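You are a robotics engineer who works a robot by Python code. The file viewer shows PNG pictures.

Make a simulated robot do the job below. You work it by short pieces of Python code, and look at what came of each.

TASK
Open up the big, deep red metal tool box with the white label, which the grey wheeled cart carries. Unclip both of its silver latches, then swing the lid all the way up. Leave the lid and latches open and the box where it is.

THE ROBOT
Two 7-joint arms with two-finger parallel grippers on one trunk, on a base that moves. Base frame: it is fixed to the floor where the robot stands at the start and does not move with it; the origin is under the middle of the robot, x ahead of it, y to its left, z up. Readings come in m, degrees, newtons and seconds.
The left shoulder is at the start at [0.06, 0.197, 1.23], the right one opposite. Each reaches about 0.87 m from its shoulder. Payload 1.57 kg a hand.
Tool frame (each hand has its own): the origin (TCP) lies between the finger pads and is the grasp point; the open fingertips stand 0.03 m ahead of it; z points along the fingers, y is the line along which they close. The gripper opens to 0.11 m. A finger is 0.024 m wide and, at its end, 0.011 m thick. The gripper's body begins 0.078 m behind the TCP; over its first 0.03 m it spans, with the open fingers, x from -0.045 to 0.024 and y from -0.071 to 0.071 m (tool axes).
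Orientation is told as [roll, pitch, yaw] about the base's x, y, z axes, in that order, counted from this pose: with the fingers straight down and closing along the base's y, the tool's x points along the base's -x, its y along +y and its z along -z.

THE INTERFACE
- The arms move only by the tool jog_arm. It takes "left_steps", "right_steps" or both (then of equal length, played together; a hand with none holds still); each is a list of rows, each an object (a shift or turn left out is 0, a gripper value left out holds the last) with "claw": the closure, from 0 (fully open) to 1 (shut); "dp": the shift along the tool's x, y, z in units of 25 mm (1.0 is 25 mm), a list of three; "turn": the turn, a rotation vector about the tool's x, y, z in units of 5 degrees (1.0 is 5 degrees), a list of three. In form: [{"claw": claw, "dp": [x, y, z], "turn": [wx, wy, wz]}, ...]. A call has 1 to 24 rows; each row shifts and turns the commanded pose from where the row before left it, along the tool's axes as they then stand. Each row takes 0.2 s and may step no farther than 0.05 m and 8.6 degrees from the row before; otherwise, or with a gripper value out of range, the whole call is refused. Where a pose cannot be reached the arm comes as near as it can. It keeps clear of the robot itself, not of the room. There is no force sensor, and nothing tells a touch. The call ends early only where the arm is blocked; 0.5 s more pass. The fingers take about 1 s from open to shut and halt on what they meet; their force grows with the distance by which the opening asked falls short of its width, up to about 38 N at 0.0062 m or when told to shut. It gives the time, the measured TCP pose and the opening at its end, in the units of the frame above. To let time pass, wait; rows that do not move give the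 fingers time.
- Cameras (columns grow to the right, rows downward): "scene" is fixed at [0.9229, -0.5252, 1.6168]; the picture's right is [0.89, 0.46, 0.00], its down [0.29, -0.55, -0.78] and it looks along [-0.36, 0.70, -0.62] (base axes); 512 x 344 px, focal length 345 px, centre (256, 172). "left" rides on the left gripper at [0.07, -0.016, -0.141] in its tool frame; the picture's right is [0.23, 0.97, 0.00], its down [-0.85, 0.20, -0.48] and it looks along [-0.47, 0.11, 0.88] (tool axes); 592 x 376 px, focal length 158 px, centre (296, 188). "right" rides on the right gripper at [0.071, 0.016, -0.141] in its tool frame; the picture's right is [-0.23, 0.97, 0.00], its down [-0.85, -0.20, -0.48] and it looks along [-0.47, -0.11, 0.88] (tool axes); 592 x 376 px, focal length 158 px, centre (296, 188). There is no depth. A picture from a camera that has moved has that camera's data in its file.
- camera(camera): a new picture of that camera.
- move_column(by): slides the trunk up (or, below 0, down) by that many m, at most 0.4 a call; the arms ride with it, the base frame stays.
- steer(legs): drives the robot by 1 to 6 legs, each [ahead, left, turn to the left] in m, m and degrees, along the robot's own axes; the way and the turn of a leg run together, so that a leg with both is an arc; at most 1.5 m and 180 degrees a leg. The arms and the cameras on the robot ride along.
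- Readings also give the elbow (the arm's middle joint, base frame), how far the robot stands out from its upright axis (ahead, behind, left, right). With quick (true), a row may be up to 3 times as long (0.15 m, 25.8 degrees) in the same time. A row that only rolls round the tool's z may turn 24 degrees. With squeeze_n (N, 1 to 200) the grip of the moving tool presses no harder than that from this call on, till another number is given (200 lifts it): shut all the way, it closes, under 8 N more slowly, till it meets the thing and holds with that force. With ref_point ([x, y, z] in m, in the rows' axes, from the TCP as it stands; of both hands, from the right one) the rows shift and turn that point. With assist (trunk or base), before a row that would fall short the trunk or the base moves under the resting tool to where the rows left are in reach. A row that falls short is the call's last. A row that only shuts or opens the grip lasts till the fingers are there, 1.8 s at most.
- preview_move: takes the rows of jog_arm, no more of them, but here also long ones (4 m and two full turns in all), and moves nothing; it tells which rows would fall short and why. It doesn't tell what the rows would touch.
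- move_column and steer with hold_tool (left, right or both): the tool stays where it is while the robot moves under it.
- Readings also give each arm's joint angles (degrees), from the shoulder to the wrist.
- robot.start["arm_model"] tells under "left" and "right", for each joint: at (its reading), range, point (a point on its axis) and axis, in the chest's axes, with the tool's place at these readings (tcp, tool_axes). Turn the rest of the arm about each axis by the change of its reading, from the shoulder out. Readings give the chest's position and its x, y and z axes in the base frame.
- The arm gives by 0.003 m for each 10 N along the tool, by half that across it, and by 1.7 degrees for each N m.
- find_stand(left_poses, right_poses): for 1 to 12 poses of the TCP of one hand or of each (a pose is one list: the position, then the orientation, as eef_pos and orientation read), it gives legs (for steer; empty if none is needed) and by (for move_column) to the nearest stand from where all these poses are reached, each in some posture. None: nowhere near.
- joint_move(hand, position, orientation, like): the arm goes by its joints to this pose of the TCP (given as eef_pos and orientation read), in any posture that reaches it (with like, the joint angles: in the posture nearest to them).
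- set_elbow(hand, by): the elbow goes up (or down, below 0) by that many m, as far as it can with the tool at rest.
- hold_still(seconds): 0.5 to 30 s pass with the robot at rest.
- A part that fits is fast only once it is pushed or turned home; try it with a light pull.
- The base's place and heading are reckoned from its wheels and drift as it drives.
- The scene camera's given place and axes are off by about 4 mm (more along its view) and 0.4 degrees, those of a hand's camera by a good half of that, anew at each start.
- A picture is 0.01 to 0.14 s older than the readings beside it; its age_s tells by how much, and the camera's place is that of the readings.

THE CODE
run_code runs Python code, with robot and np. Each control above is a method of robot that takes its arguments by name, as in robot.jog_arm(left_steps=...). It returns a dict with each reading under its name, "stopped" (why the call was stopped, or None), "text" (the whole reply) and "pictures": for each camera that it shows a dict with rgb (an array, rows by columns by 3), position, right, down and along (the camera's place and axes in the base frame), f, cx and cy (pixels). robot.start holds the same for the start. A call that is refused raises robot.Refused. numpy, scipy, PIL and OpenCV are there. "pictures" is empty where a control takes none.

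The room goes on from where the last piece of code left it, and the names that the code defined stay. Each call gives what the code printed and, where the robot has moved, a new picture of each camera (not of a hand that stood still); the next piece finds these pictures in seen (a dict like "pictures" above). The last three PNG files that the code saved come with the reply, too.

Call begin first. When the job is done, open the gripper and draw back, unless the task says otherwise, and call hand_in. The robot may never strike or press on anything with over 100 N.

Request:
begin()

```text
The code runs in /workdir/runs/start0.
time: 0.0
left_eef_pos: [0.4771, 0.2035, 1.2879]
left_orientation: [0.0, 0.1, 0.0]
left_width: 0.1099
left_joint angles: [0.9, 12.9, -0.1, 82.0, 0.0, 85.0, -1.0]
left_elbow: [0.165, 0.1982, 1.5242]
right_eef_pos: [0.4274, -0.1426, 1.3071]
right_orientation: [0.0, 0.1, 0.0]
right_width: 0.1099
right_joint angles: [-7.0, 4.0, 1.6, 90.0, -0.1, 85.9, 8.5]
right_elbow: [0.1139, -0.1912, 1.5366]
trunk travel left (down, up): [-0.725, 0.265]
robot x, y, heading: [-0.0011, -0.0001, 0.0]
stands out: [0.523, 0.33, 0.3, 0.286]
chest position: [0.0022, -0.0007, 1.2286]
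chest axes: [[1.0, 0.0, -0.0018], [0.0, 1.0, -0.0002], [0.0018, 0.0002, 1.0]]
at 0 s; pictures: scene, right, left
```

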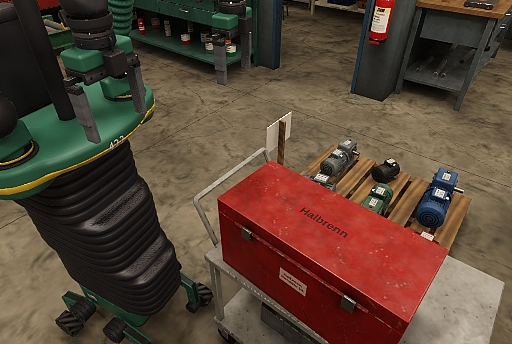

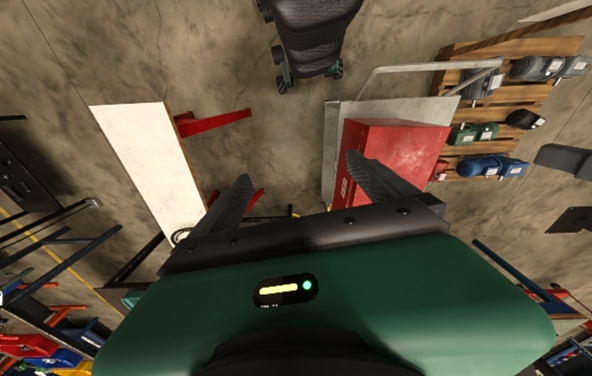

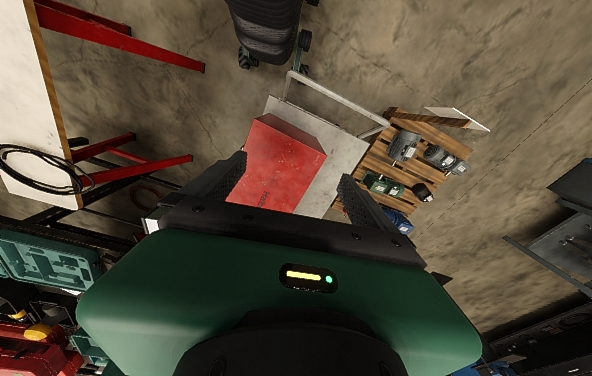

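```python
import numpy as np, cv2
from PIL import Image
print(robot.start.keys())
print(robot.start['arm_model'])
P=robot.start['pictures']
for k,v in P.items():
    print(k,{a:(b if a!='rgb' else b.shape) for a,b in v.items()})
def zoom(p,box,s,name):
    im=Image.fromarray(p['rgb']).crop(box)
    im=im.resize((int(im.width*s),int(im.height*s)),Image.LANCZOS); im.save(name)
zoom(P['scene'],(180,120,512,344),4,'a.png')
zoom(P['right'],(280,40,520,240),4,'b.png')
zoom(P['left'],(200,40,440,240),4,'c.png')
```

```text
dict_keys(['stopped', 'text', 'time', 'left_eef_pos', 'left_orientation', 'left_width', 'left_joint angles', 'left_elbow', 'right_eef_pos', 'right_orientation', 'right_width', 'right_joint angles', 'right_elbow', 'trunk travel left (down, up)', 'robot x, y, heading', 'stands out', 'chest position', 'chest axes', 'pictures', 'arm_model'])
{'left': {'at': [0.92, 12.92, -0.07, 81.99, 0.01, 85.05, -0.99], 'range': [[-129.0, 129.0], [-18.0, 155.0], [-147.0, 147.0], [2.0, 147.0], [-164.0, 164.0], [-115.0, 115.0], [-172.0, 172.0]], 'point': [[0.0579, 0.197, -0.0989], [0.0577, 0.197, 0.0011], [0.0784, 0.1973, 0.092], [0.1612, 0.1986, 0.2961], [0.2628, 0.2004, 0.3232], [0.4724, 0.204, 0.3056], [0.4726, 0.204, 0.2356]], 'axis': [[-0.0018, -0.0002, 1.0], [-0.016, 0.9999, 0.0001], [-0.2217, -0.0034, -0.9751], [-0.0172, 0.9999, 0.0004], [-0.9963, -0.0172, 0.0837], [-0.0172, 0.9999, 0.0002], [-0.0026, -0.0002, 1.0]], 'slides': [False, False, False, False, False, False, False], 'tcp': [0.4731, 0.204, 0.0626], 'tool_axes': [[-1.0, 0.0, -0.0026], [0.0, 1.0, 0.0002], [0.0026, 0.0002, -1.0]]}, 'right': {'at': [-6.95, 3.99, 1.57, 90.04, -0.13, 85.92, 8.52], 'range': [[-129.0, 129.0], [-18.0, 155.0], [-147.0, 147.0], [2.0, 147.0], [-164.0, 164.0], [-115.0, 115.0], [-172.0, 172.0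]], 'point': [[0.0579, -0.1974, -0.099], [0.0577, -0.1974, 0.001], [0.064, -0.1966, 0.094], [0.1136, -0.1896, 0.3085], [0.2137, -0.1747, 0.3372], [0.4213, -0.1435, 0.3228], [0.4215, -0.1435, 0.2528]], 'axis': [[0.0018, 0.0002, -1.0], [-0.121, 0.9927, 0.0], [0.0673, 0.0082, 0.9977], [-0.1481, 0.989, 0.0018], [0.9866, 0.1479, -0.0684], [-0.1483, 0.9889, -0.0005], [0.0028, -0.0001, -1.0]], 'slides': [False, False, False, False, False, False, False], 'tcp': [0.422, -0.1436, 0.0798], 'tool_axes': [[-1.0, -0.0002, -0.0028], [-0.0002, 1.0, -0.0001], [0.0028, -0.0001, -1.0]]}}
scene {'position': array([ 0.9229, -0.5252,  1.6168]), 'right': array([0.888 , 0.4598, 0.    ]), 'down': array([ 0.2858, -0.552 , -0.7834]), 'along': array([-0.3602,  0.6957, -0.6215]), 'f': 344.7, 'cx': 256.0, 'cy': 172.0, 'age_s': 0.112, 'rgb': (344, 512, 3)}
right {'position': array([ 0.3559, -0.1271,  1.447 ]), 'right': array([ 0.2265,  0.974 , -0.0022]), 'down': array([ 0.8555, -0.1978,  0.4785]), 'along': array([ 0.4656, -0.1102, -0.878 ]), 'f': 158.0, 'cx': 296.0, 'cy': 188.0, 'age_s': 0.126, 'rgb': (376, 592, 3)}
left {'position': array([0.4069, 0.1867, 1.4294]), 'right': array([-2.268e-01,  9.739e-01, -3.000e-04]), 'down': array([0.8557, 0.1995, 0.4774]), 'along': array([ 0.4651,  0.108 , -0.8786]), 'f': 158.0, 'cx': 296.0, 'cy': 188.0, 'age_s': 0.129, 'rgb': (376, 592, 3)}
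at 0 s; pictures: a.png, b.png, c.png
```

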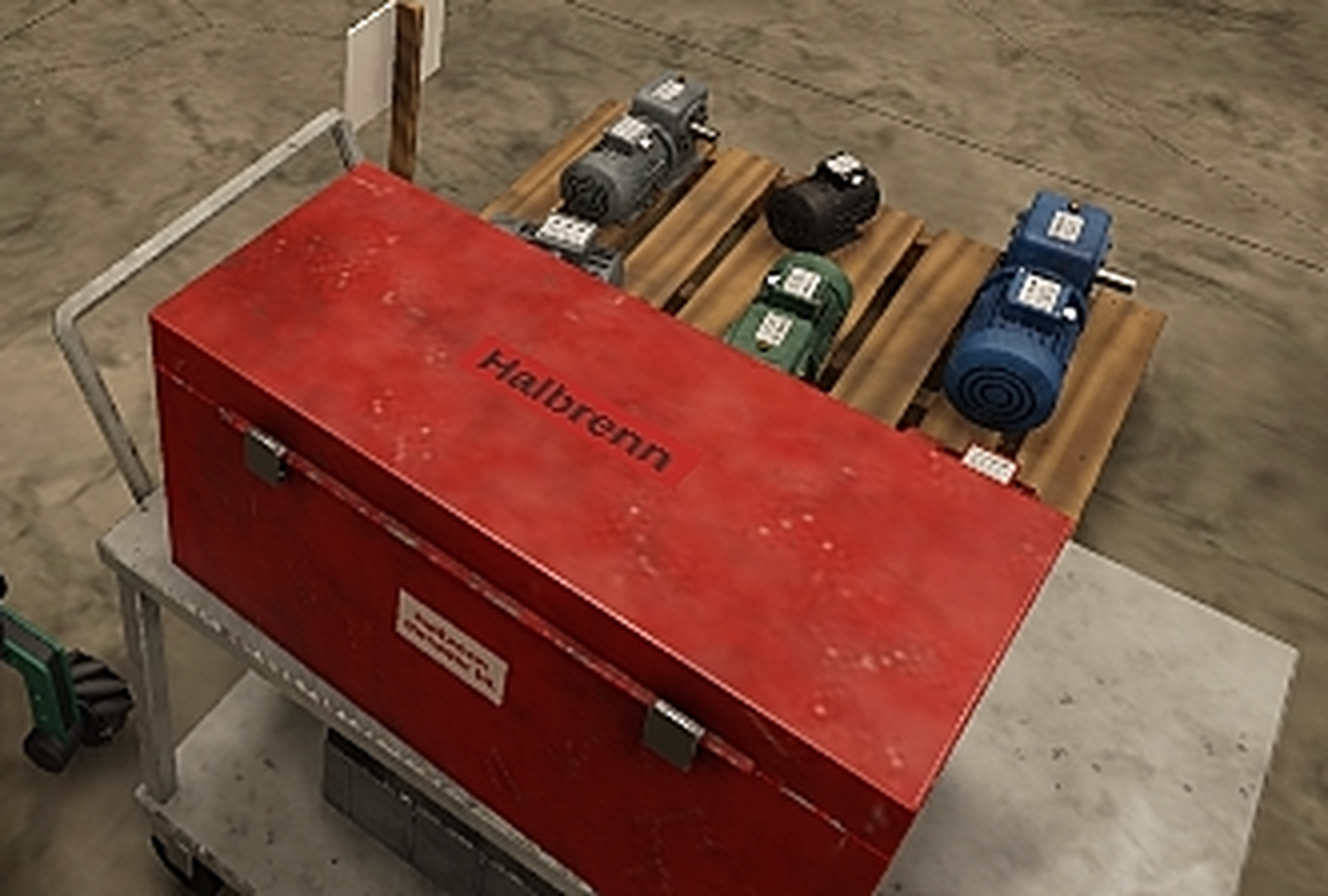

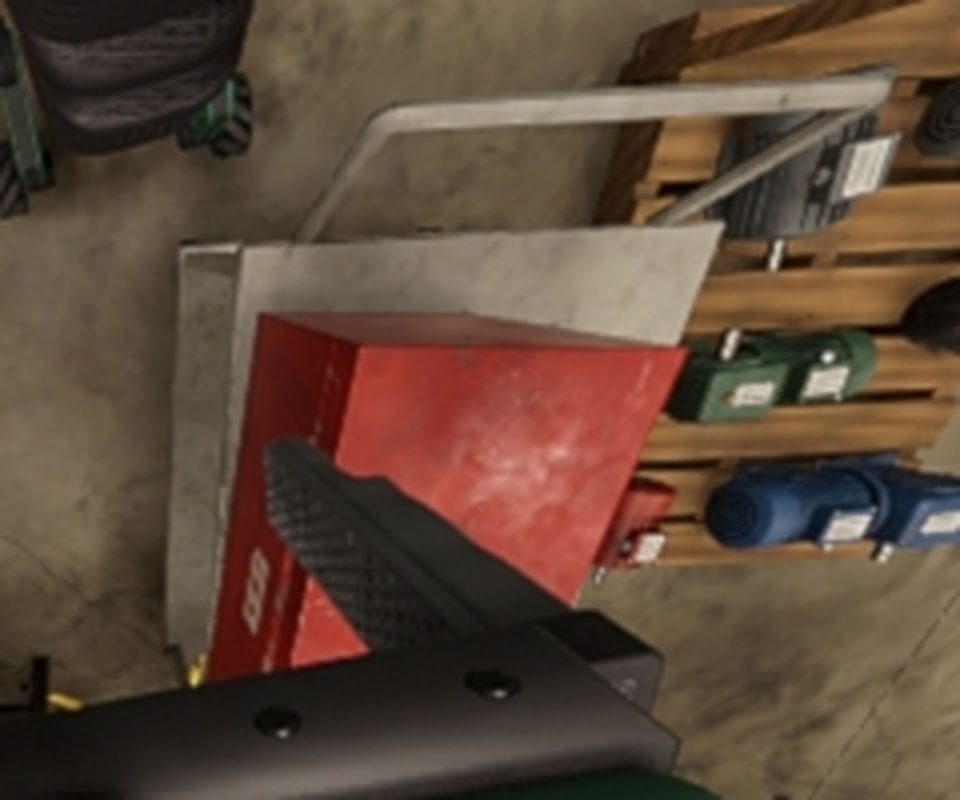

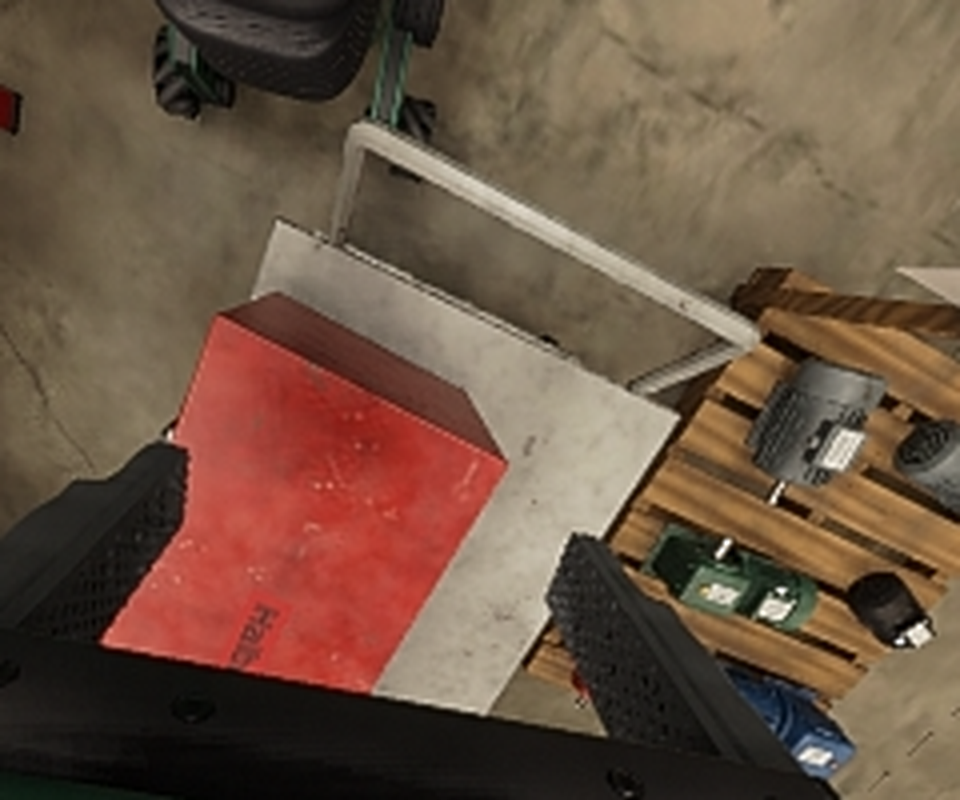

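```python
def ray(p,u,v):
    d=p['along']+p['right']*(u-p['cx'])/p['f']+p['down']*(v-p['cy'])/p['f']
    return np.array(p['position']),d/np.linalg.norm(d)
def tri(obs):
    A=np.zeros((3,3));b=np.zeros(3)
    R=[ray(*o) for o in obs]
    for o,d in R:
        M=np.eye(3)-np.outer(d,d);A+=M;b+=M@o
    x=np.linalg.solve(A,b)
    return x,[round(float(np.linalg.norm(np.cross(x-o,d))),4) for o,d in R]
def onplane(p,u,v,n,c):
    o,d=ray(p,u,v);n=np.array(n,float);t=(c-n@o)/(n@d);return o+t*d
def proj(p,x):
    d=np.array(x)-p['position'];z=d@p['along']
    return np.array([p['cx']+p['f']*(d@p['right'])/z,p['cy']+p['f']*(d@p['down'])/z])
np.set_printoptions(precision=4,suppress=True)
S,R_,L_=P['scene'],P['right'],P['left']
A=tri([(S,217.5,199.5),(R_,370,126.5),(L_,254.5,118.5)]);print(A)
B=tri([(S,270.5,160.5),(R_,451.5,127),(L_,326.75,155.5)]);print(B)
C=tri([(S,223.5,260),(R_,345.25,118.5),(L_,269.25,112.75)]);print(C)
z=(A[0][2]+B[0][2])/2
for uv in [(217.5,199.5),(270.5,160.5),(448.25,250),(408.75,322)]:
    print(onplane(S,*uv,[0,0,1],z))
print('cart',tri([(S,180+98/4,120+545/4),(R_,280+243/4,40+246/4),(L_,200+277/4,40+219/4)]))
print('handle',tri([(S,180+62/4,120+318/4),(R_,280+382/4,40+118/4),(L_,200+358/4,40+132/4)]))
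print('handle2',tri([(S,180+335/4,120+116/4),(R_,280+885/4,40+82/4),(L_,200+755/4,40+335/4)]))
Image.fromarray(R_['rgb']).resize((1776,1128),Image.LANCZOS).save('a.png')
Image.fromarray(L_['rgb']).resize((1776,1128),Image.LANCZOS).save('b.png')
Image.fromarray(S['rgb']).resize((1536,1032),Image.LANCZOS).save('c.png')
```

```text
(array([0.4765, 0.0805, 0.9235]), [0.0048, 0.0032, 0.0033])
(array([0.534 , 0.3231, 0.9259]), [0.0042, 0.0035, 0.0041])
(array([0.4771, 0.0811, 0.6382]), [0.0049, 0.0024, 0.0034])
[0.4812 0.0822 0.9247]
[0.5365 0.3274 0.9247]
[1.096  0.1916 0.9247]
[ 1.0363 -0.0511  0.9247]
cart (array([0.4049, 0.0695, 0.6293]), [0.0052, 0.005, 0.0033])
handle (array([0.3298, 0.1503, 0.8013]), [0.0072, 0.0065, 0.0034])
handle2 (array([0.3969, 0.5501, 0.79  ]), [0.0054, 0.006, 0.0059])
at 0 s; pictures: a.png, b.png, c.png
```

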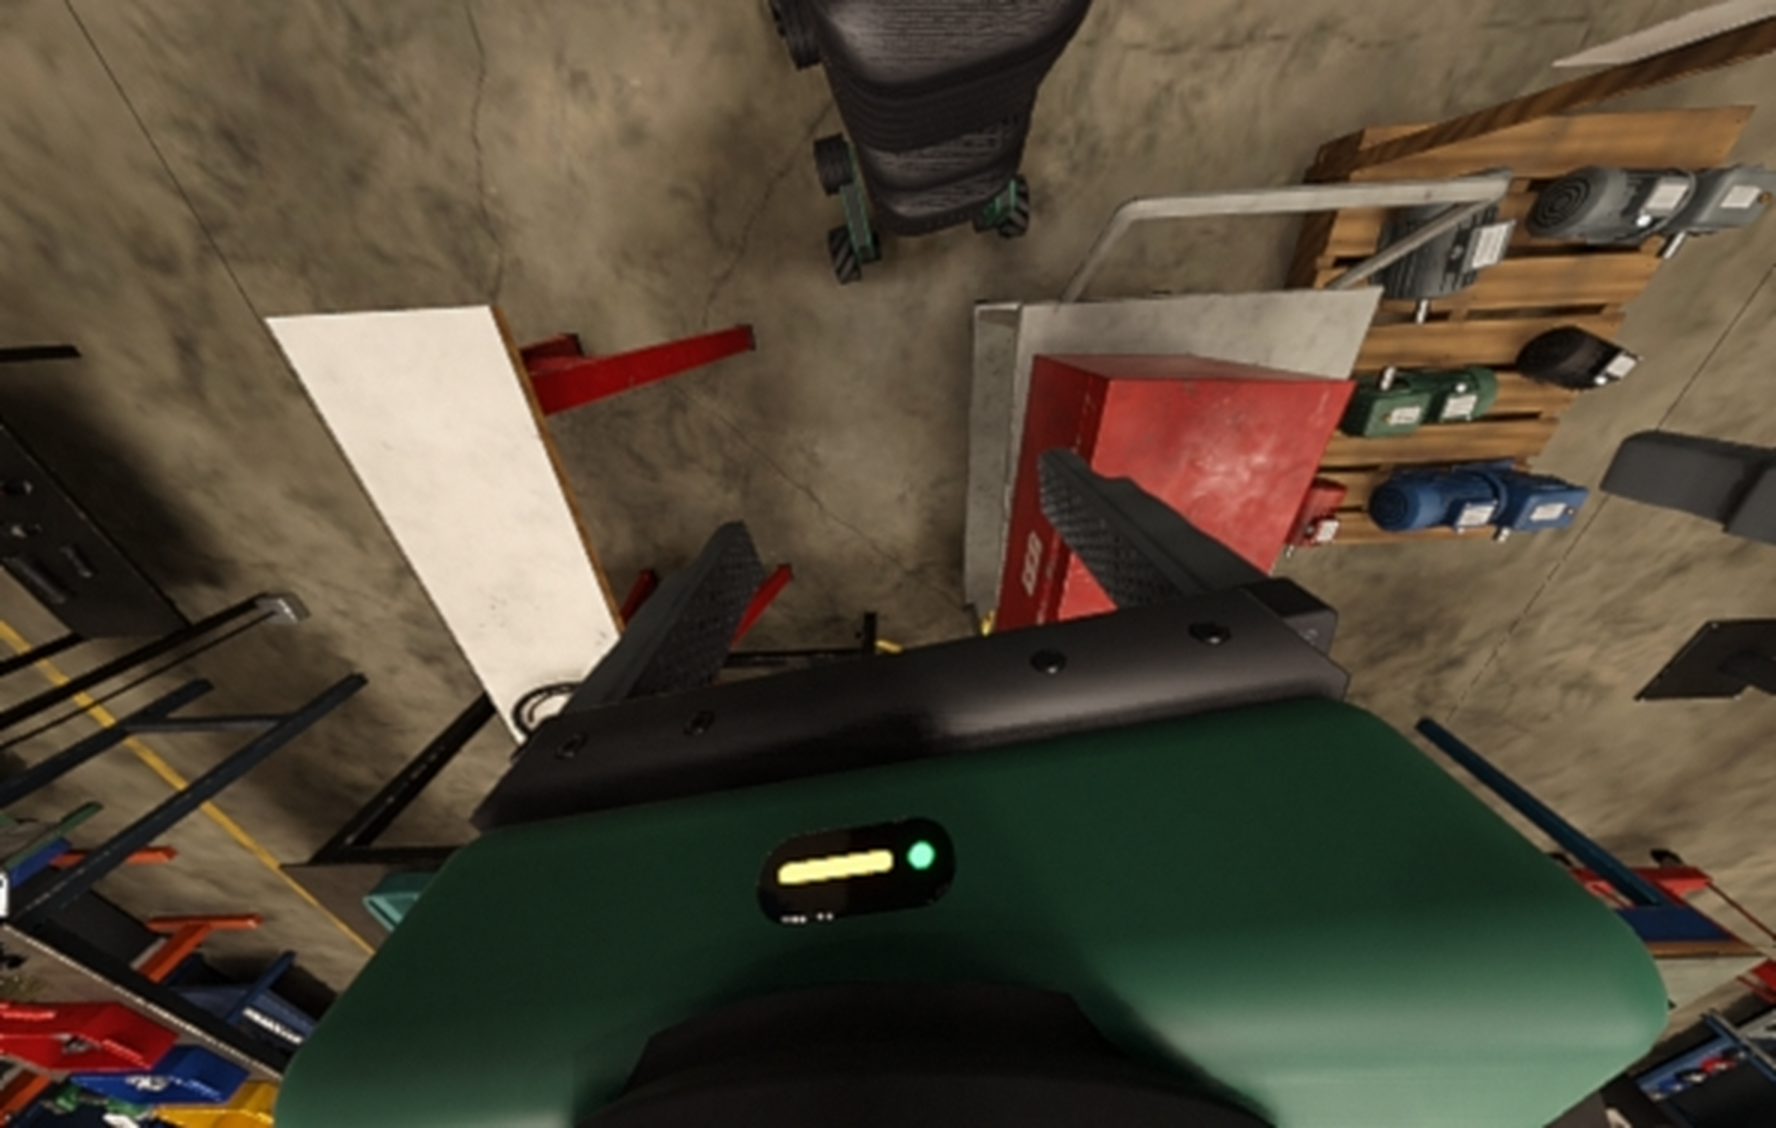

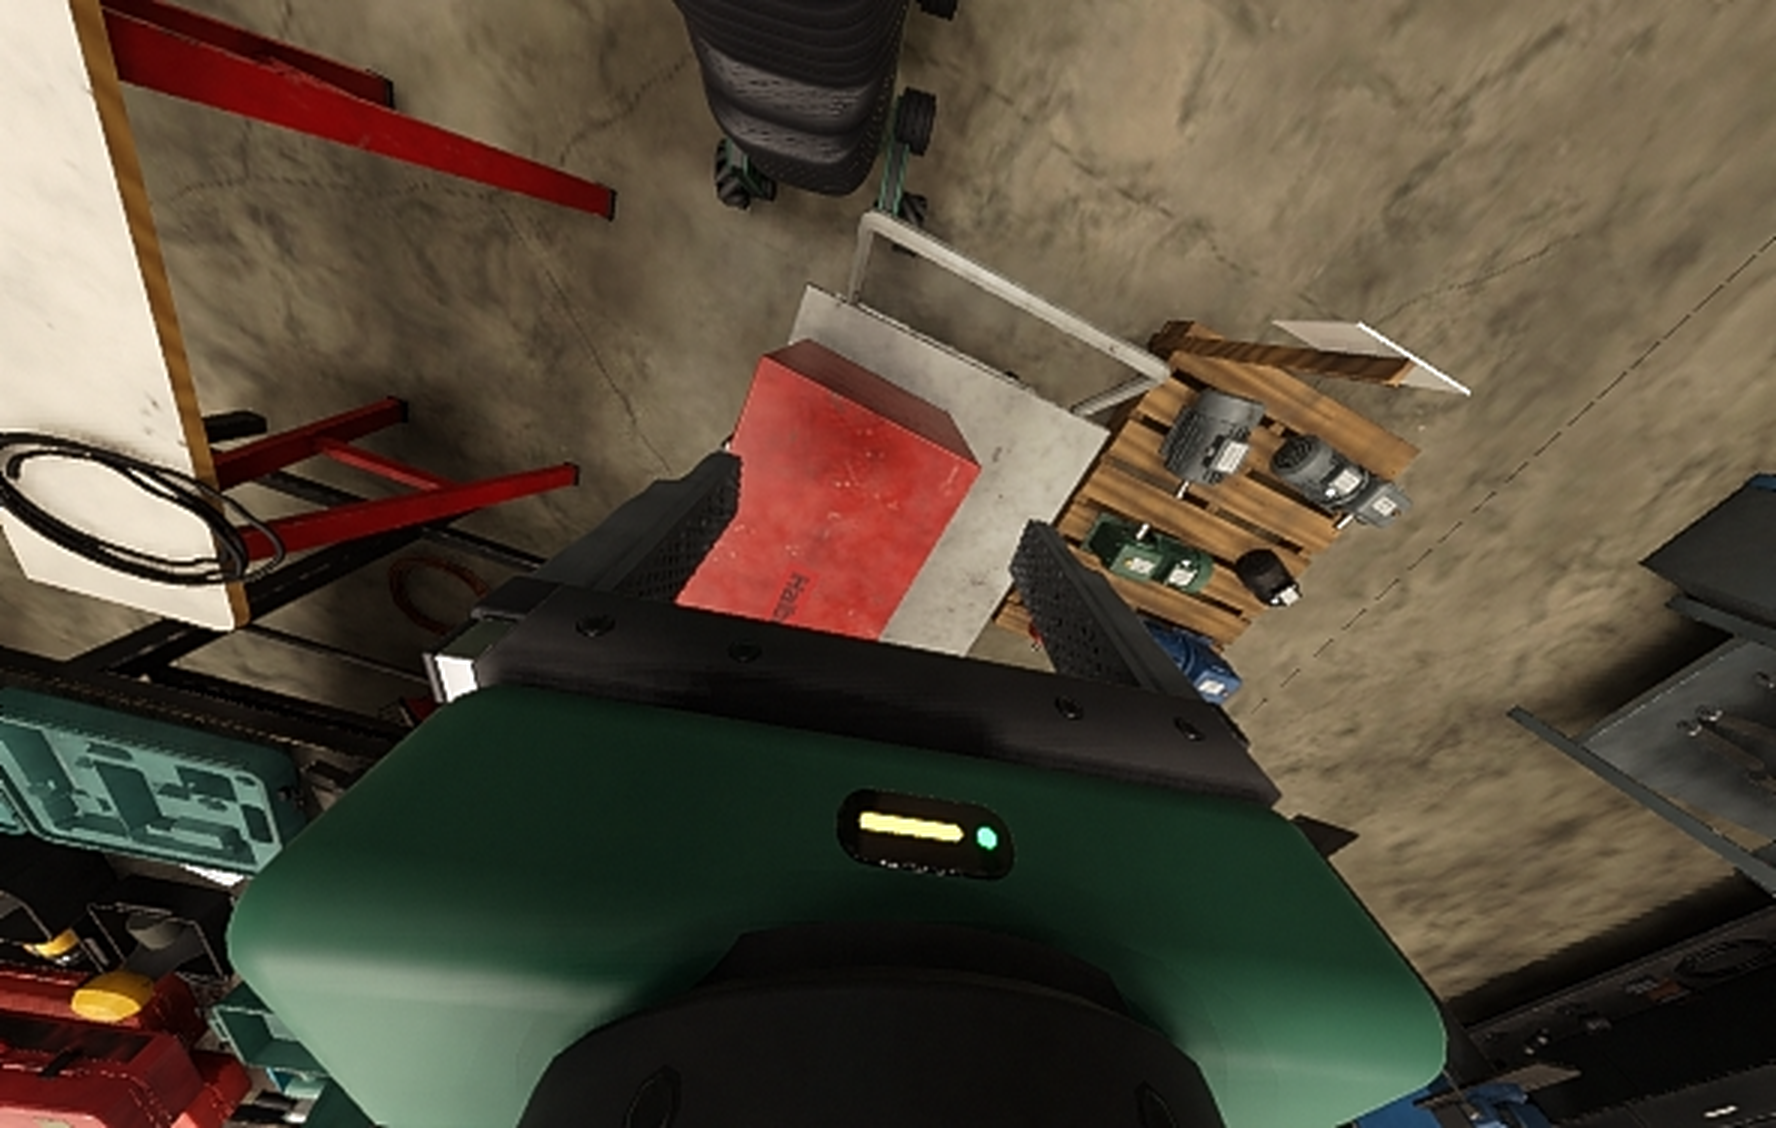

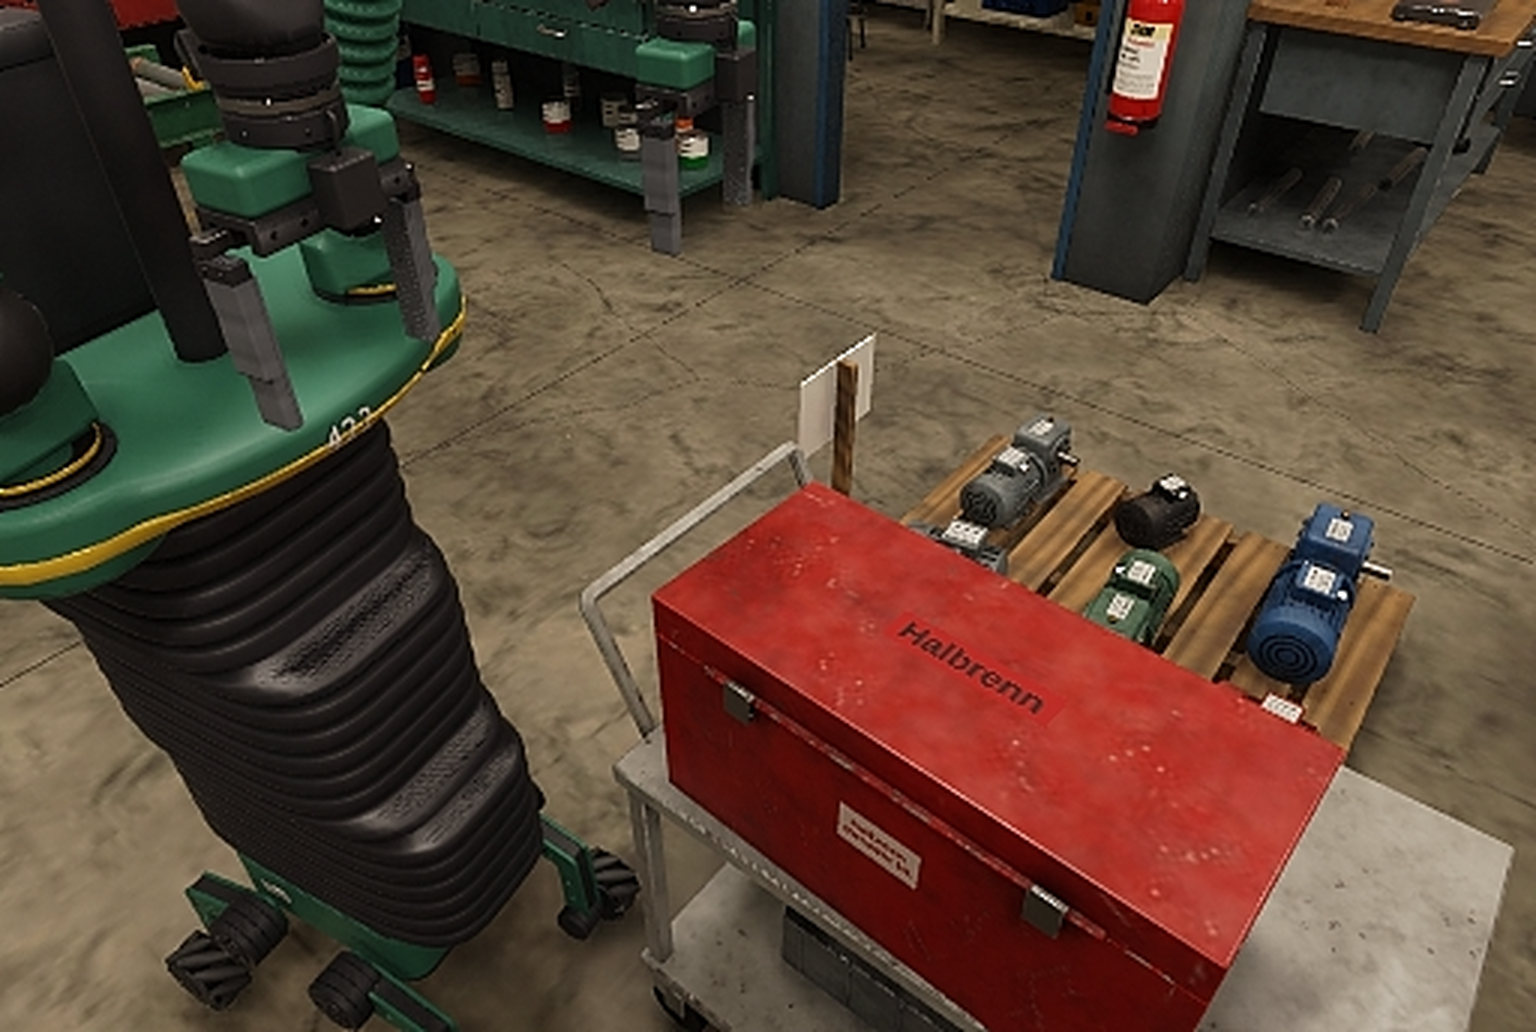

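```python
print('foot1',tri([(R_,750/3,337/3),(L_,612/3,203/3)]), onplane(R_,750/3,337/3,[0,0,1],0))
print('foot2',tri([(R_,788/3,572/3),(L_,575/3,473/3)]), onplane(R_,788/3,572/3,[0,0,1],0))
print('foot3',onplane(L_,400/3,408/3,[0,0,1],0),onplane(L_,390/3,90/3,[0,0,1],0))
for z in (0.7,0.75,0.8,0.85):
    print(z,[onplane(R_,u/3,v/3,[0,0,1],z) for u,v in [(492,306),(268,319),(618,630),(520,740)]],[onplane(L_,u/3,v/3,[0,0,1],z) for u,v in [(70,0),(234,627),(30,580)]])
print('wheels',[onplane(R_,u/3,v/3,[0,0,1],0.04) for u,v in [(845,280),(1015,235)]])
print('black',[onplane(R_,u/3,v/3,[0,0,1],0.0) for u,v in [(870,615),(730,655),(890,648)]])
a=np.array([0.4812,0.0822,0.9247]);b=np.array([1.0363,-0.0511,0.9247])
ex=(b-a)/np.linalg.norm(b-a);ez=np.array([0,0,1.]);ey=np.cross(ez,ex)
print(ex,ey,np.degrees(np.arctan2(ex[1],ex[0])),np.linalg.norm(b-a))
def tobox(x): return np.array([(x-a)@ex,(x-a)@ey,x[2]])
for off in (0,-0.01,-0.02):
  print(off)
  for u,v in [(248,430),(278,447),(277,484),(246,466),(647,706),(697,738),(690,772),(643,738),(157,368),(860,840),(222,410),(752,766)]:
    print(tobox(onplane(S,180+u/4,120+v/4,ey,ey@a+off)))
zoom(S,(230,215,270,250),24,'a.png')
zoom(S,(330,285,370,320),24,'b.png')
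```

```text
foot1 (array([ 0.3432, -0.5205, -0.0083]), [0.0005, 0.0005]) [ 0.3428 -0.5182  0.    ]
foot2 (array([ 1.0697, -0.6549,  0.0069]), [0.0019, 0.0019]) [ 1.0753 -0.658   0.    ]
foot3 [ 0.9825 -1.139   0.    ] [ 0.2463 -0.9886  0.    ]
0.7 [array([ 0.2315, -0.6636,  0.7   ]), array([ 0.1743, -0.9803,  0.7   ]), array([ 0.7761, -0.7657,  0.7   ]), array([ 1.0054, -1.132 ,  0.7   ])] [array([ 0.3254, -0.7263,  0.7   ]), array([ 1.2053, -0.8959,  0.7   ]), array([ 1.1723, -1.208 ,  0.7   ])]
0.75 [array([ 0.2398, -0.6277,  0.75  ]), array([ 0.1865, -0.9232,  0.75  ]), array([ 0.748 , -0.7229,  0.75  ]), array([ 0.9619, -1.0647,  0.75  ])] [array([ 0.3309, -0.6637,  0.75  ]), array([ 1.1505, -0.8217,  0.75  ]), array([ 1.1199, -1.1124,  0.75  ])]
0.8 [array([ 0.2482, -0.5917,  0.8   ]), array([ 0.1986, -0.8661,  0.8   ]), array([ 0.7198, -0.6802,  0.8   ]), array([ 0.9184, -0.9975,  0.8   ])] [array([ 0.3365, -0.6011,  0.8   ]), array([ 1.0958, -0.7474,  0.8   ]), array([ 1.0674, -1.0168,  0.8   ])]
0.85 [array([ 0.2565, -0.5558,  0.85  ]), array([ 0.2108, -0.8089,  0.85  ]), array([ 0.6917, -0.6375,  0.85  ]), array([ 0.875 , -0.9302,  0.85  ])] [array([ 0.3421, -0.5385,  0.85  ]), array([ 1.0411, -0.6732,  0.85  ]), array([ 1.0149, -0.9212,  0.85  ])]
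wheels [array([ 0.2743, -0.2238,  0.04  ]), array([0.2774, 0.2077, 0.04  ])]
black [array([ 1.3172, -0.4221,  0.    ]), array([ 1.3772, -0.9982,  0.    ]), array([ 1.4836, -0.3846,  0.    ])]
[ 0.9724 -0.2335  0.    ] [ 0.2335  0.9724 -0.    ] -13.503150311207865 0.5708808106776754
0
[0.096  0.     0.8732]
[ 0.125  -0.      0.8763]
[ 0.1234 -0.      0.8353]
[0.0925 0.     0.8317]
[0.4234 0.     0.8637]
[ 0.4566 -0.      0.865 ]
[0.4588 0.     0.8296]
[ 0.4262 -0.      0.8313]
[0.0026 0.     0.8748]
[0.5551 0.     0.8709]
[0.0703 0.     0.8761]
[0.4901 0.     0.8726]
-0.01
[ 0.1057 -0.01    0.8884]
[ 0.1342 -0.01    0.8915]
[ 0.1326 -0.01    0.8513]
[ 0.1024 -0.01    0.8478]
[ 0.4264 -0.01    0.8791]
[ 0.4589 -0.01    0.8804]
[ 0.4611 -0.01    0.8458]
[ 0.4292 -0.01    0.8474]
[ 0.0142 -0.01    0.89  ]
[ 0.5554 -0.01    0.8862]
[ 0.0806 -0.01    0.8913]
[ 0.4918 -0.01    0.8879]
-0.02
[ 0.1155 -0.02    0.9037]
[ 0.1433 -0.02    0.9067]
[ 0.1418 -0.02    0.8673]
[ 0.1122 -0.02    0.8639]
[ 0.4294 -0.02    0.8946]
[ 0.4613 -0.02    0.8958]
[ 0.4634 -0.02    0.8619]
[ 0.4322 -0.02    0.8636]
[ 0.0259 -0.02    0.9053]
[ 0.5558 -0.02    0.9015]
[ 0.0908 -0.02    0.9065]
[ 0.4935 -0.02    0.9032]
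at 0 s; pictures: a.png, b.png
```

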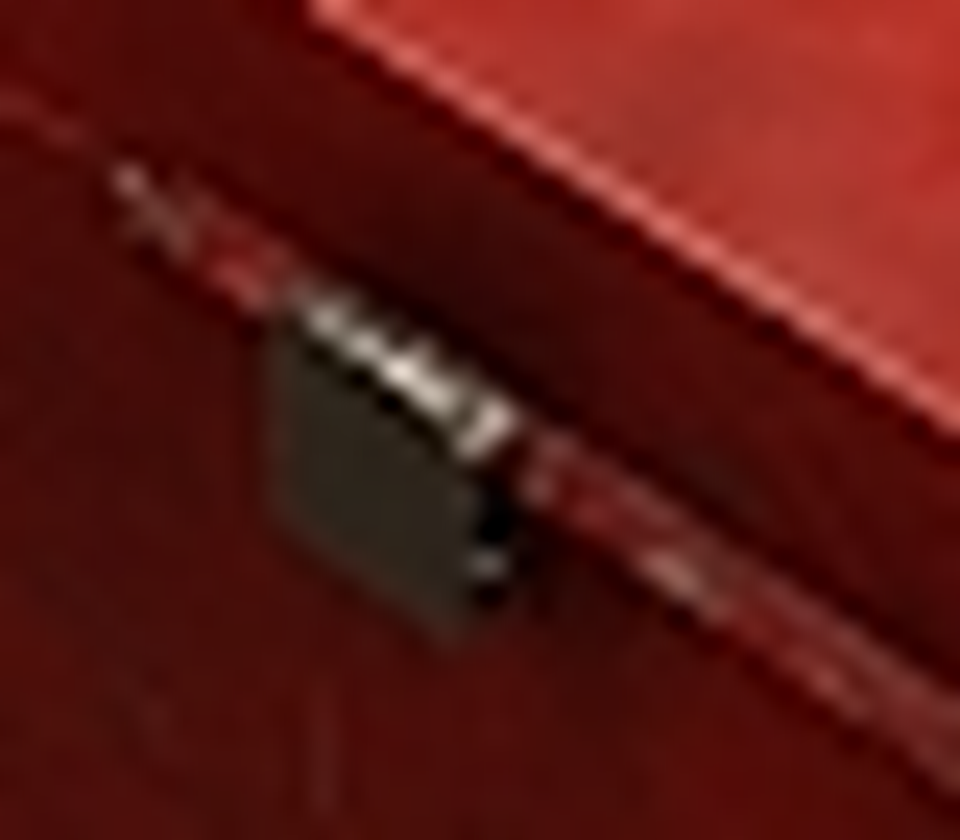

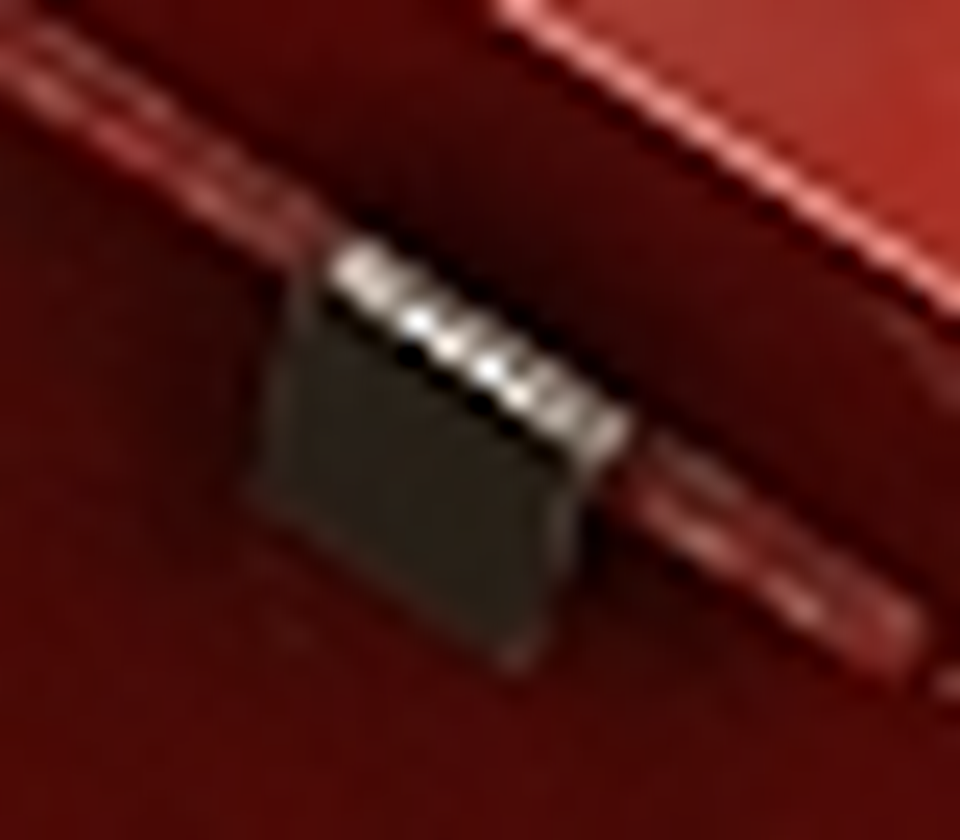

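```python
from scipy.spatial.transform import Rotation as Rot, Slerp
R0=np.diag([-1.,1,-1])
def o2R(o): return Rot.from_euler('xyz',o,degrees=True).as_matrix()@R0
def R2o(R): return Rot.from_matrix(R@R0.T).as_euler('xyz',degrees=True)
st=dict(robot.start)
def upd(r):
    global st
    for k,v in r.items():
        if k!='pictures': st[k]=v
    return r
def pose(h): return np.array(st[h+'_eef_pos'],float),o2R(st[h+'_orientation'])
def rows_for(p,R,wps,step=0.03,ang=6,claw=None):
    rows=[]
    for (p1,R1) in wps:
        p1=np.array(p1,float)
        rv=Rot.from_matrix(R.T@R1).as_rotvec()
        n=max(1,int(np.ceil(max(np.linalg.norm(p1-p)/step,np.degrees(np.linalg.norm(rv))/ang)-1e-6)))
        d=(p1-p)/n;dR=Rot.from_rotvec(rv/n).as_matrix()
        for i in range(n):
            row={'dp':(R.T@d/0.025).tolist(),'turn':(np.degrees(rv/n)/5).tolist()}
            if claw is not None: row['claw']=claw
            rows.append(row);R=R@dR
        p=p1;R=R1
    return rows
BO=a.copy();BO[2]=0
BR=np.stack([ex,ey,ez],1)
def W(x): return BO+BR@np.array(x,float)
def Bx(x): return BR.T@(np.array(x,float)-BO)
def mkR(z,x):
    z=np.array(z,float);z/=np.linalg.norm(z);x=np.array(x,float);x=x-z*(x@z);x/=np.linalg.norm(x)
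    return BR@np.stack([x,np.cross(z,x),z],1)
def show(h='right'):
    p,R=pose(h);print(h,'box',Bx(p),'z',BR.T@R[:,2],'x',BR.T@R[:,0],'w',st[h+'_width'],'q',st[h+'_joint angles'],'elb',Bx(st[h+'_elbow']),'t',st['time'],'stopped',st['stopped'])
def go(h,wps,step=0.03,ang=6,claw=None,**kw):
    p,R=pose(h);rows=rows_for(p,R,wps,step,ang,claw)
    for i in range(0,len(rows),24):
        r=upd(robot.jog_arm(**{h+'_steps':rows[i:i+24]},**kw))
        if r['stopped']: print('STOP',r['stopped']);break
    p,R=pose(h)
    print('err',p-wps[-1][0],np.degrees(Rot.from_matrix(R.T@wps[-1][1]).magnitude()).round(2))
    show(h);return r
def prev(h,wps):
    p,R=pose(h);rows=rows_for(p,R,wps,10,400)
    r=robot.preview_move(**{h+'_steps':rows});print(r['text']);return r
AM=robot.start['arm_model']
def fk(h,q,chest=None,full=False):
    m=AM[h];T=np.eye(4);pts=[];axs=[]
    for i in range(7):
        ax=np.array(m['axis'][i]);ax/=np.linalg.norm(ax);pt=np.array(m['point'][i])
        pts.append(T[:3,:3]@pt+T[:3,3]);axs.append(T[:3,:3]@ax)
        Ri=Rot.from_rotvec(ax*np.radians(q[i]-m['at'][i])).as_matrix()
        Ti=np.eye(4);Ti[:3,:3]=Ri;Ti[:3,3]=pt-Ri@pt;T=T@Ti
    p=T[:3,:3]@np.array(m['tcp'])+T[:3,3];R=T[:3,:3]@np.array(m['tool_axes']).T
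    if chest is None: chest=(np.array(st['chest position']),np.array(st['chest axes']).T)
    cp,cR=chest
    if full: return cp+cR@p,cR@R,np.array([cp+cR@x for x in pts]),np.array([cR@x for x in axs])
    return cp+cR@p,cR@R
print(fk('right',st['right_joint angles']),pose('right'))
R1=mkR([0.6,0.5,-0.5],[-0.3,-0.3,-1])
prev('right',[(W([0.06,-0.14,0.90]),R1)])
```

```text
(array([ 0.4245, -0.1436,  1.3078]), array([[-1.    , -0.0019,  0.0018],
       [-0.0019,  1.    ,  0.0004],
       [-0.0018,  0.0004, -1.    ]])) (array([ 0.4274, -0.1426,  1.3071]), array([[-1.    ,  0.    , -0.0017],
       [ 0.    ,  1.    ,  0.    ],
       [ 0.0017,  0.    , -1.    ]]))
every row is in reach
at 0 s; pictures: scene
```

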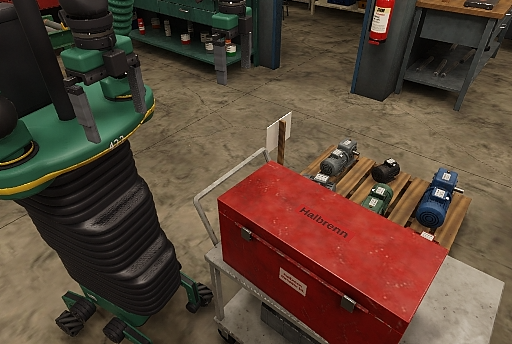

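```python
r=go('right',[(W([0.04,-0.19,1.05]),R1),(W([0.06,-0.12,0.89]),R1)],step=0.04,ang=7)
```

```text
err [-0.0419 -0.0686  0.205 ] 10.81
right box [ 0.0353 -0.1965  1.095 ] z [ 0.5906  0.4453 -0.673 ] x [-0.5431 -0.3975 -0.7396] w 0.1099 q [-18.1, 10.3, -16.8, 147.0, 140.0, 29.0, -156.2] elb [-0.2623 -0.3339  1.5285] t 3.4 stopped None
at 3 s; pictures: scene, right
```

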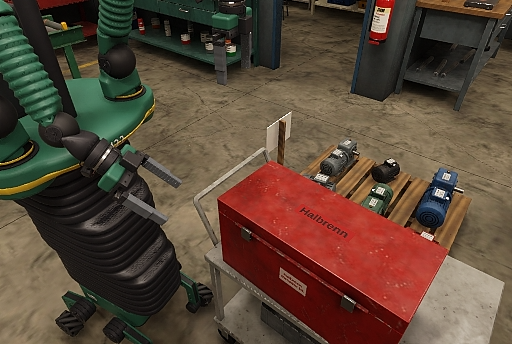

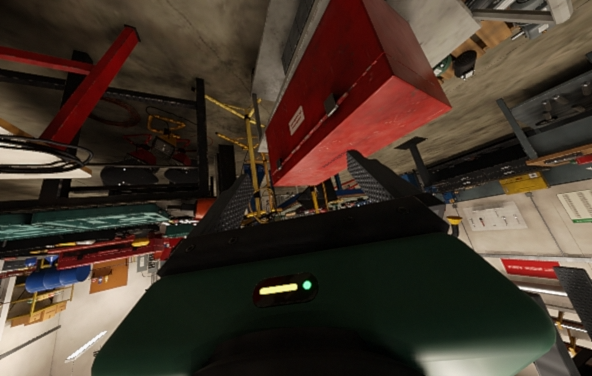

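```python
print(r['text'])
from scipy.optimize import least_squares
def chest_at(x,y,hd,z):
    return (np.array([x,y,z]),Rot.from_euler('z',hd,degrees=True).as_matrix())
def ik(h,p,R,q0,chest=None,wq=0.002,margin=4):
    rg=np.array(AM[h]['range']);q0=np.clip(np.array(q0,float),rg[:,0]+margin+.01,rg[:,1]-margin-.01)
    def f(q):
        pp,RR=fk(h,q,chest)
        return np.r_[(pp-p)*10,Rot.from_matrix(RR.T@R).as_rotvec()*2,wq*np.radians(q-q0)]
    s=least_squares(f,q0,bounds=(rg[:,0]+margin,rg[:,1]-margin),x_scale=50,max_nfev=60)
    e=f(s.x);return s.x,np.linalg.norm(e[:3])/10,np.degrees(np.linalg.norm(e[3:6])/2)
import time
t=time.time()
print(ik('right',W([0.06,-0.12,0.89]),R1,[0,60,0,80,0,-20,0]),time.time()-t)
zoom(seen['right'],(250,0,470,200),5,'a.png')
```

```text
time: 3.4
left_eef_pos: [0.4774, 0.2045, 1.2888]
left_orientation: [0.0, 0.1, 0.0]
left_width: 0.1099
left_joint angles: [0.9, 12.9, -0.1, 82.0, 0.0, 85.1, -1.0]
left_elbow: [0.165, 0.1982, 1.5242]
right_eef_pos: [0.4696, -0.1171, 1.095]
right_orientation: [0.6, -47.7, 22.7]
right_width: 0.1099
right_joint angles: [-18.1, 10.3, -16.8, 147.0, 140.0, 29.0, -156.2]
right_elbow: [0.1482, -0.1812, 1.5285]
right hand out of reach, approached as far as the arm can: row 9 (row 9: joint 4 at its end (1 is at the shoulder); short by 0.018 m and 4.0 degrees)
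right joints allow a turn about the tool's z of: [360.0, -20.0]
trunk travel left (down, up): [-0.725, 0.265]
robot x, y, heading: [-0.001, -0.0001, 0.0]
stands out: [0.522, 0.33, 0.3, 0.286]
chest position: [0.0018, -0.0008, 1.2286]
chest axes: [[1.0, 0.0, -0.0015], [0.0, 1.0, -0.0001], [0.0015, 0.0001, 1.0]]
(array([ -6.5259,  64.6568,   5.259 , 125.9353, -13.1281, -66.2363,
       -10.3782]), np.float64(2.076044982810442e-07), np.float64(7.939795352189602e-05)) 0.0934901237487793
at 3 s; pictures: a.png
```

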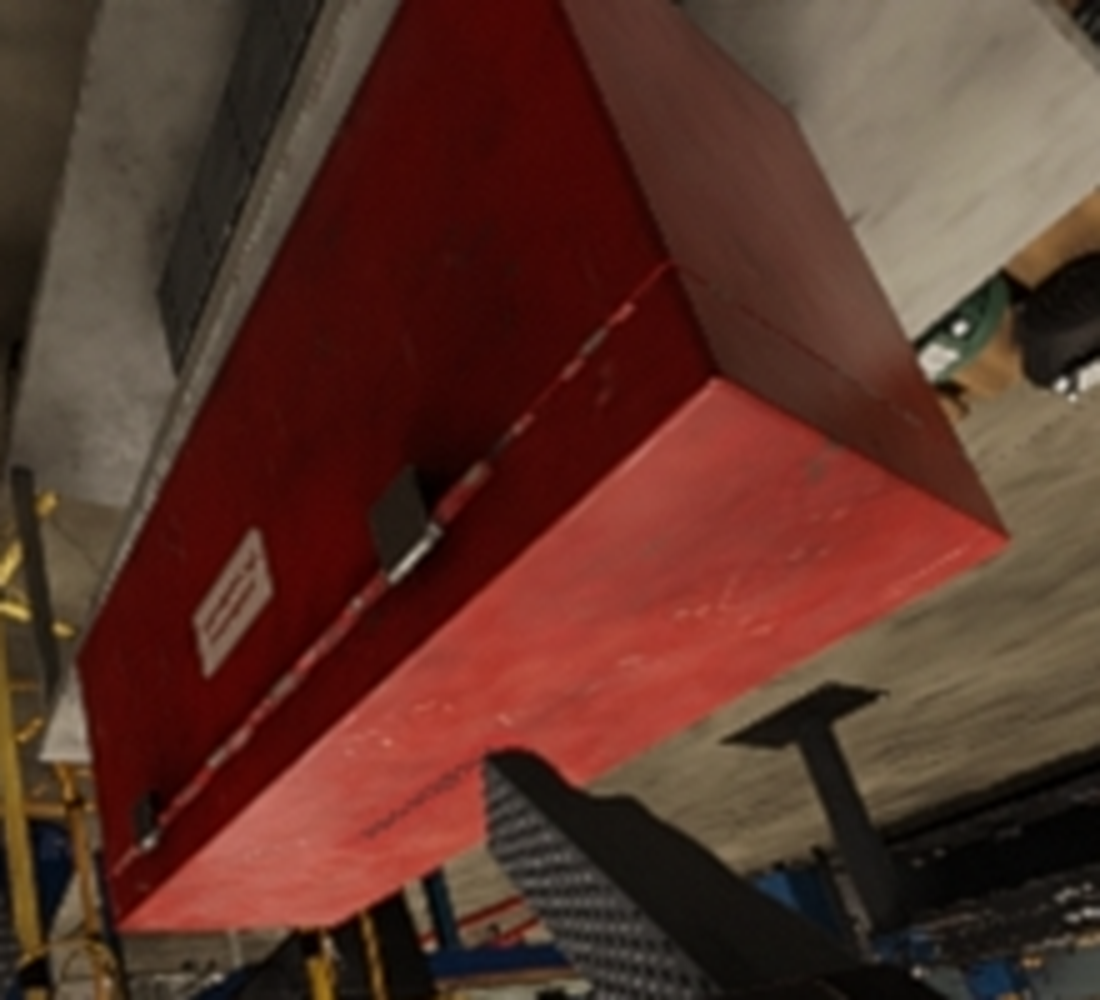

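```python
q0=np.array(st['right_joint angles'])
pt=W([0.06,-0.22,1.02])
q1,e,ea=ik('right',pt,R1,[-10,50,0,130,0,-60,0]);print(q1,e,ea)
for s in np.linspace(0,1,9):
    print(Bx(fk('right',q0+(q1-q0)*s)[0]))
```

```text
[-25.5889  43.3804 -35.1051 143.     -37.9806 -70.6906  19.4918] 0.002529155412165833 0.5162806932340408
[ 0.0326 -0.1985  1.0953]
[-0.0103 -0.2412  1.0315]
[-0.0303 -0.3081  0.997 ]
[-0.019  -0.373   0.9914]
[ 0.0191 -0.4111  1.0048]
[ 0.067  -0.4076  1.0225]
[ 0.102  -0.3631  1.0323]
[ 0.1037 -0.2927  1.0294]
[ 0.0624 -0.2198  1.0193]
at 3 s; pictures: none, as the robot has not moved
```

```python
pt=W([0.10,-0.2,0.99])
q1,e,ea=ik('right',pt,R1,[-10,55,0,125,0,-60,0],wq=0.01);print(q1,e,ea)
r=upd(robot.joint_move(hand='right',position=pt.tolist(),orientation=R2o(R1).tolist(),like=q1.tolist()));show()
r=go('right',[(W([0.09,-0.10,0.88]),R1)],step=0.03)
```

```text
[ -0.4181  44.1794  -6.0978 133.5577 -33.2922 -57.5282   3.7448] 3.0730752864972064e-06 0.0018946040957210242
right box [ 0.0988 -0.2     0.9913] z [ 0.6476  0.5397 -0.5379] x [-0.3901 -0.3716 -0.8425] w 0.1099 q [0.9, 43.9, -5.0, 134.2, -33.2, -57.7, 2.6] elb [-0.1104 -0.3224  1.4288] t 7.2 stopped None
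err [-0.0011  0.0003 -0.0005] 0.19
right box [ 0.0889 -0.1     0.8795] z [ 0.6491  0.538  -0.5378] x [-0.3888 -0.3729 -0.8425] w 0.1099 q [-10.9, 66.2, 2.1, 118.6, -12.7, -61.8, -5.7] elb [-0.0743 -0.245   1.3232] t 8.8 stopped None
at 9 s; pictures: scene, right
```

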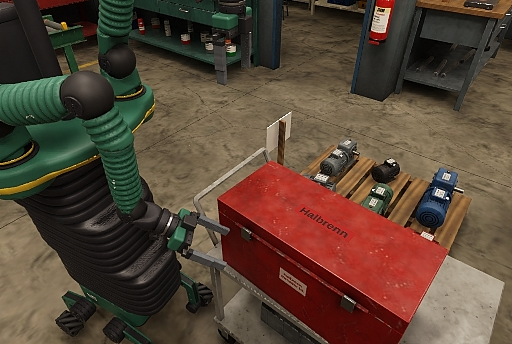

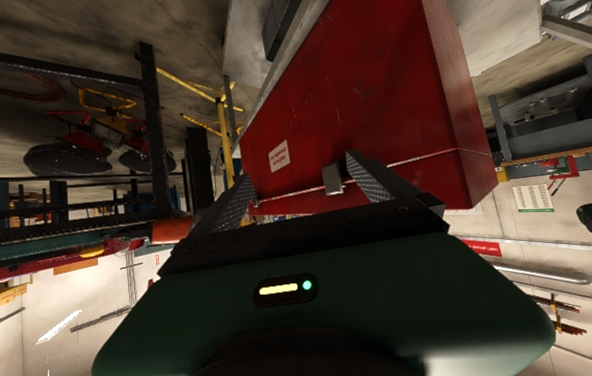

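```python
V=[seen['right']]
zoom(seen['right'],(305,150,365,210),16,'a.png')
R2=mkR([0.85,0.0,-0.5],[-0.5,0,-0.85])
r=go('right',[(W([0.12,-0.125,0.87]),R2),(W([0.18,-0.118,0.85]),R2)],step=0.03)
p=robot.camera(camera='right')['pictures']['right'];V.append(p)
print(Bx(p['position']),proj(p,W([0.115,-0.012,0.865])))
u,v=proj(p,W([0.115,-0.012,0.865])).astype(int)
zoom(p,(u-50,v-50,u+50,v+50),10,'b.png')
```

```text
err [ 0.0031 -0.0003 -0.0008] 0.36
right box [ 0.1831 -0.1176  0.8492] z [ 0.8607  0.0021 -0.509 ] x [-0.509  -0.0054 -0.8607] w 0.1099 q [-16.9, 76.6, 9.3, 93.2, 40.1, -56.6, -16.0] elb [-0.0814 -0.2055  1.2685] t 11.2 stopped None
[ 0.0253 -0.1033  0.8595] [495.8967 167.3458]
at 11 s; pictures: scene, right, a.png, b.png
```

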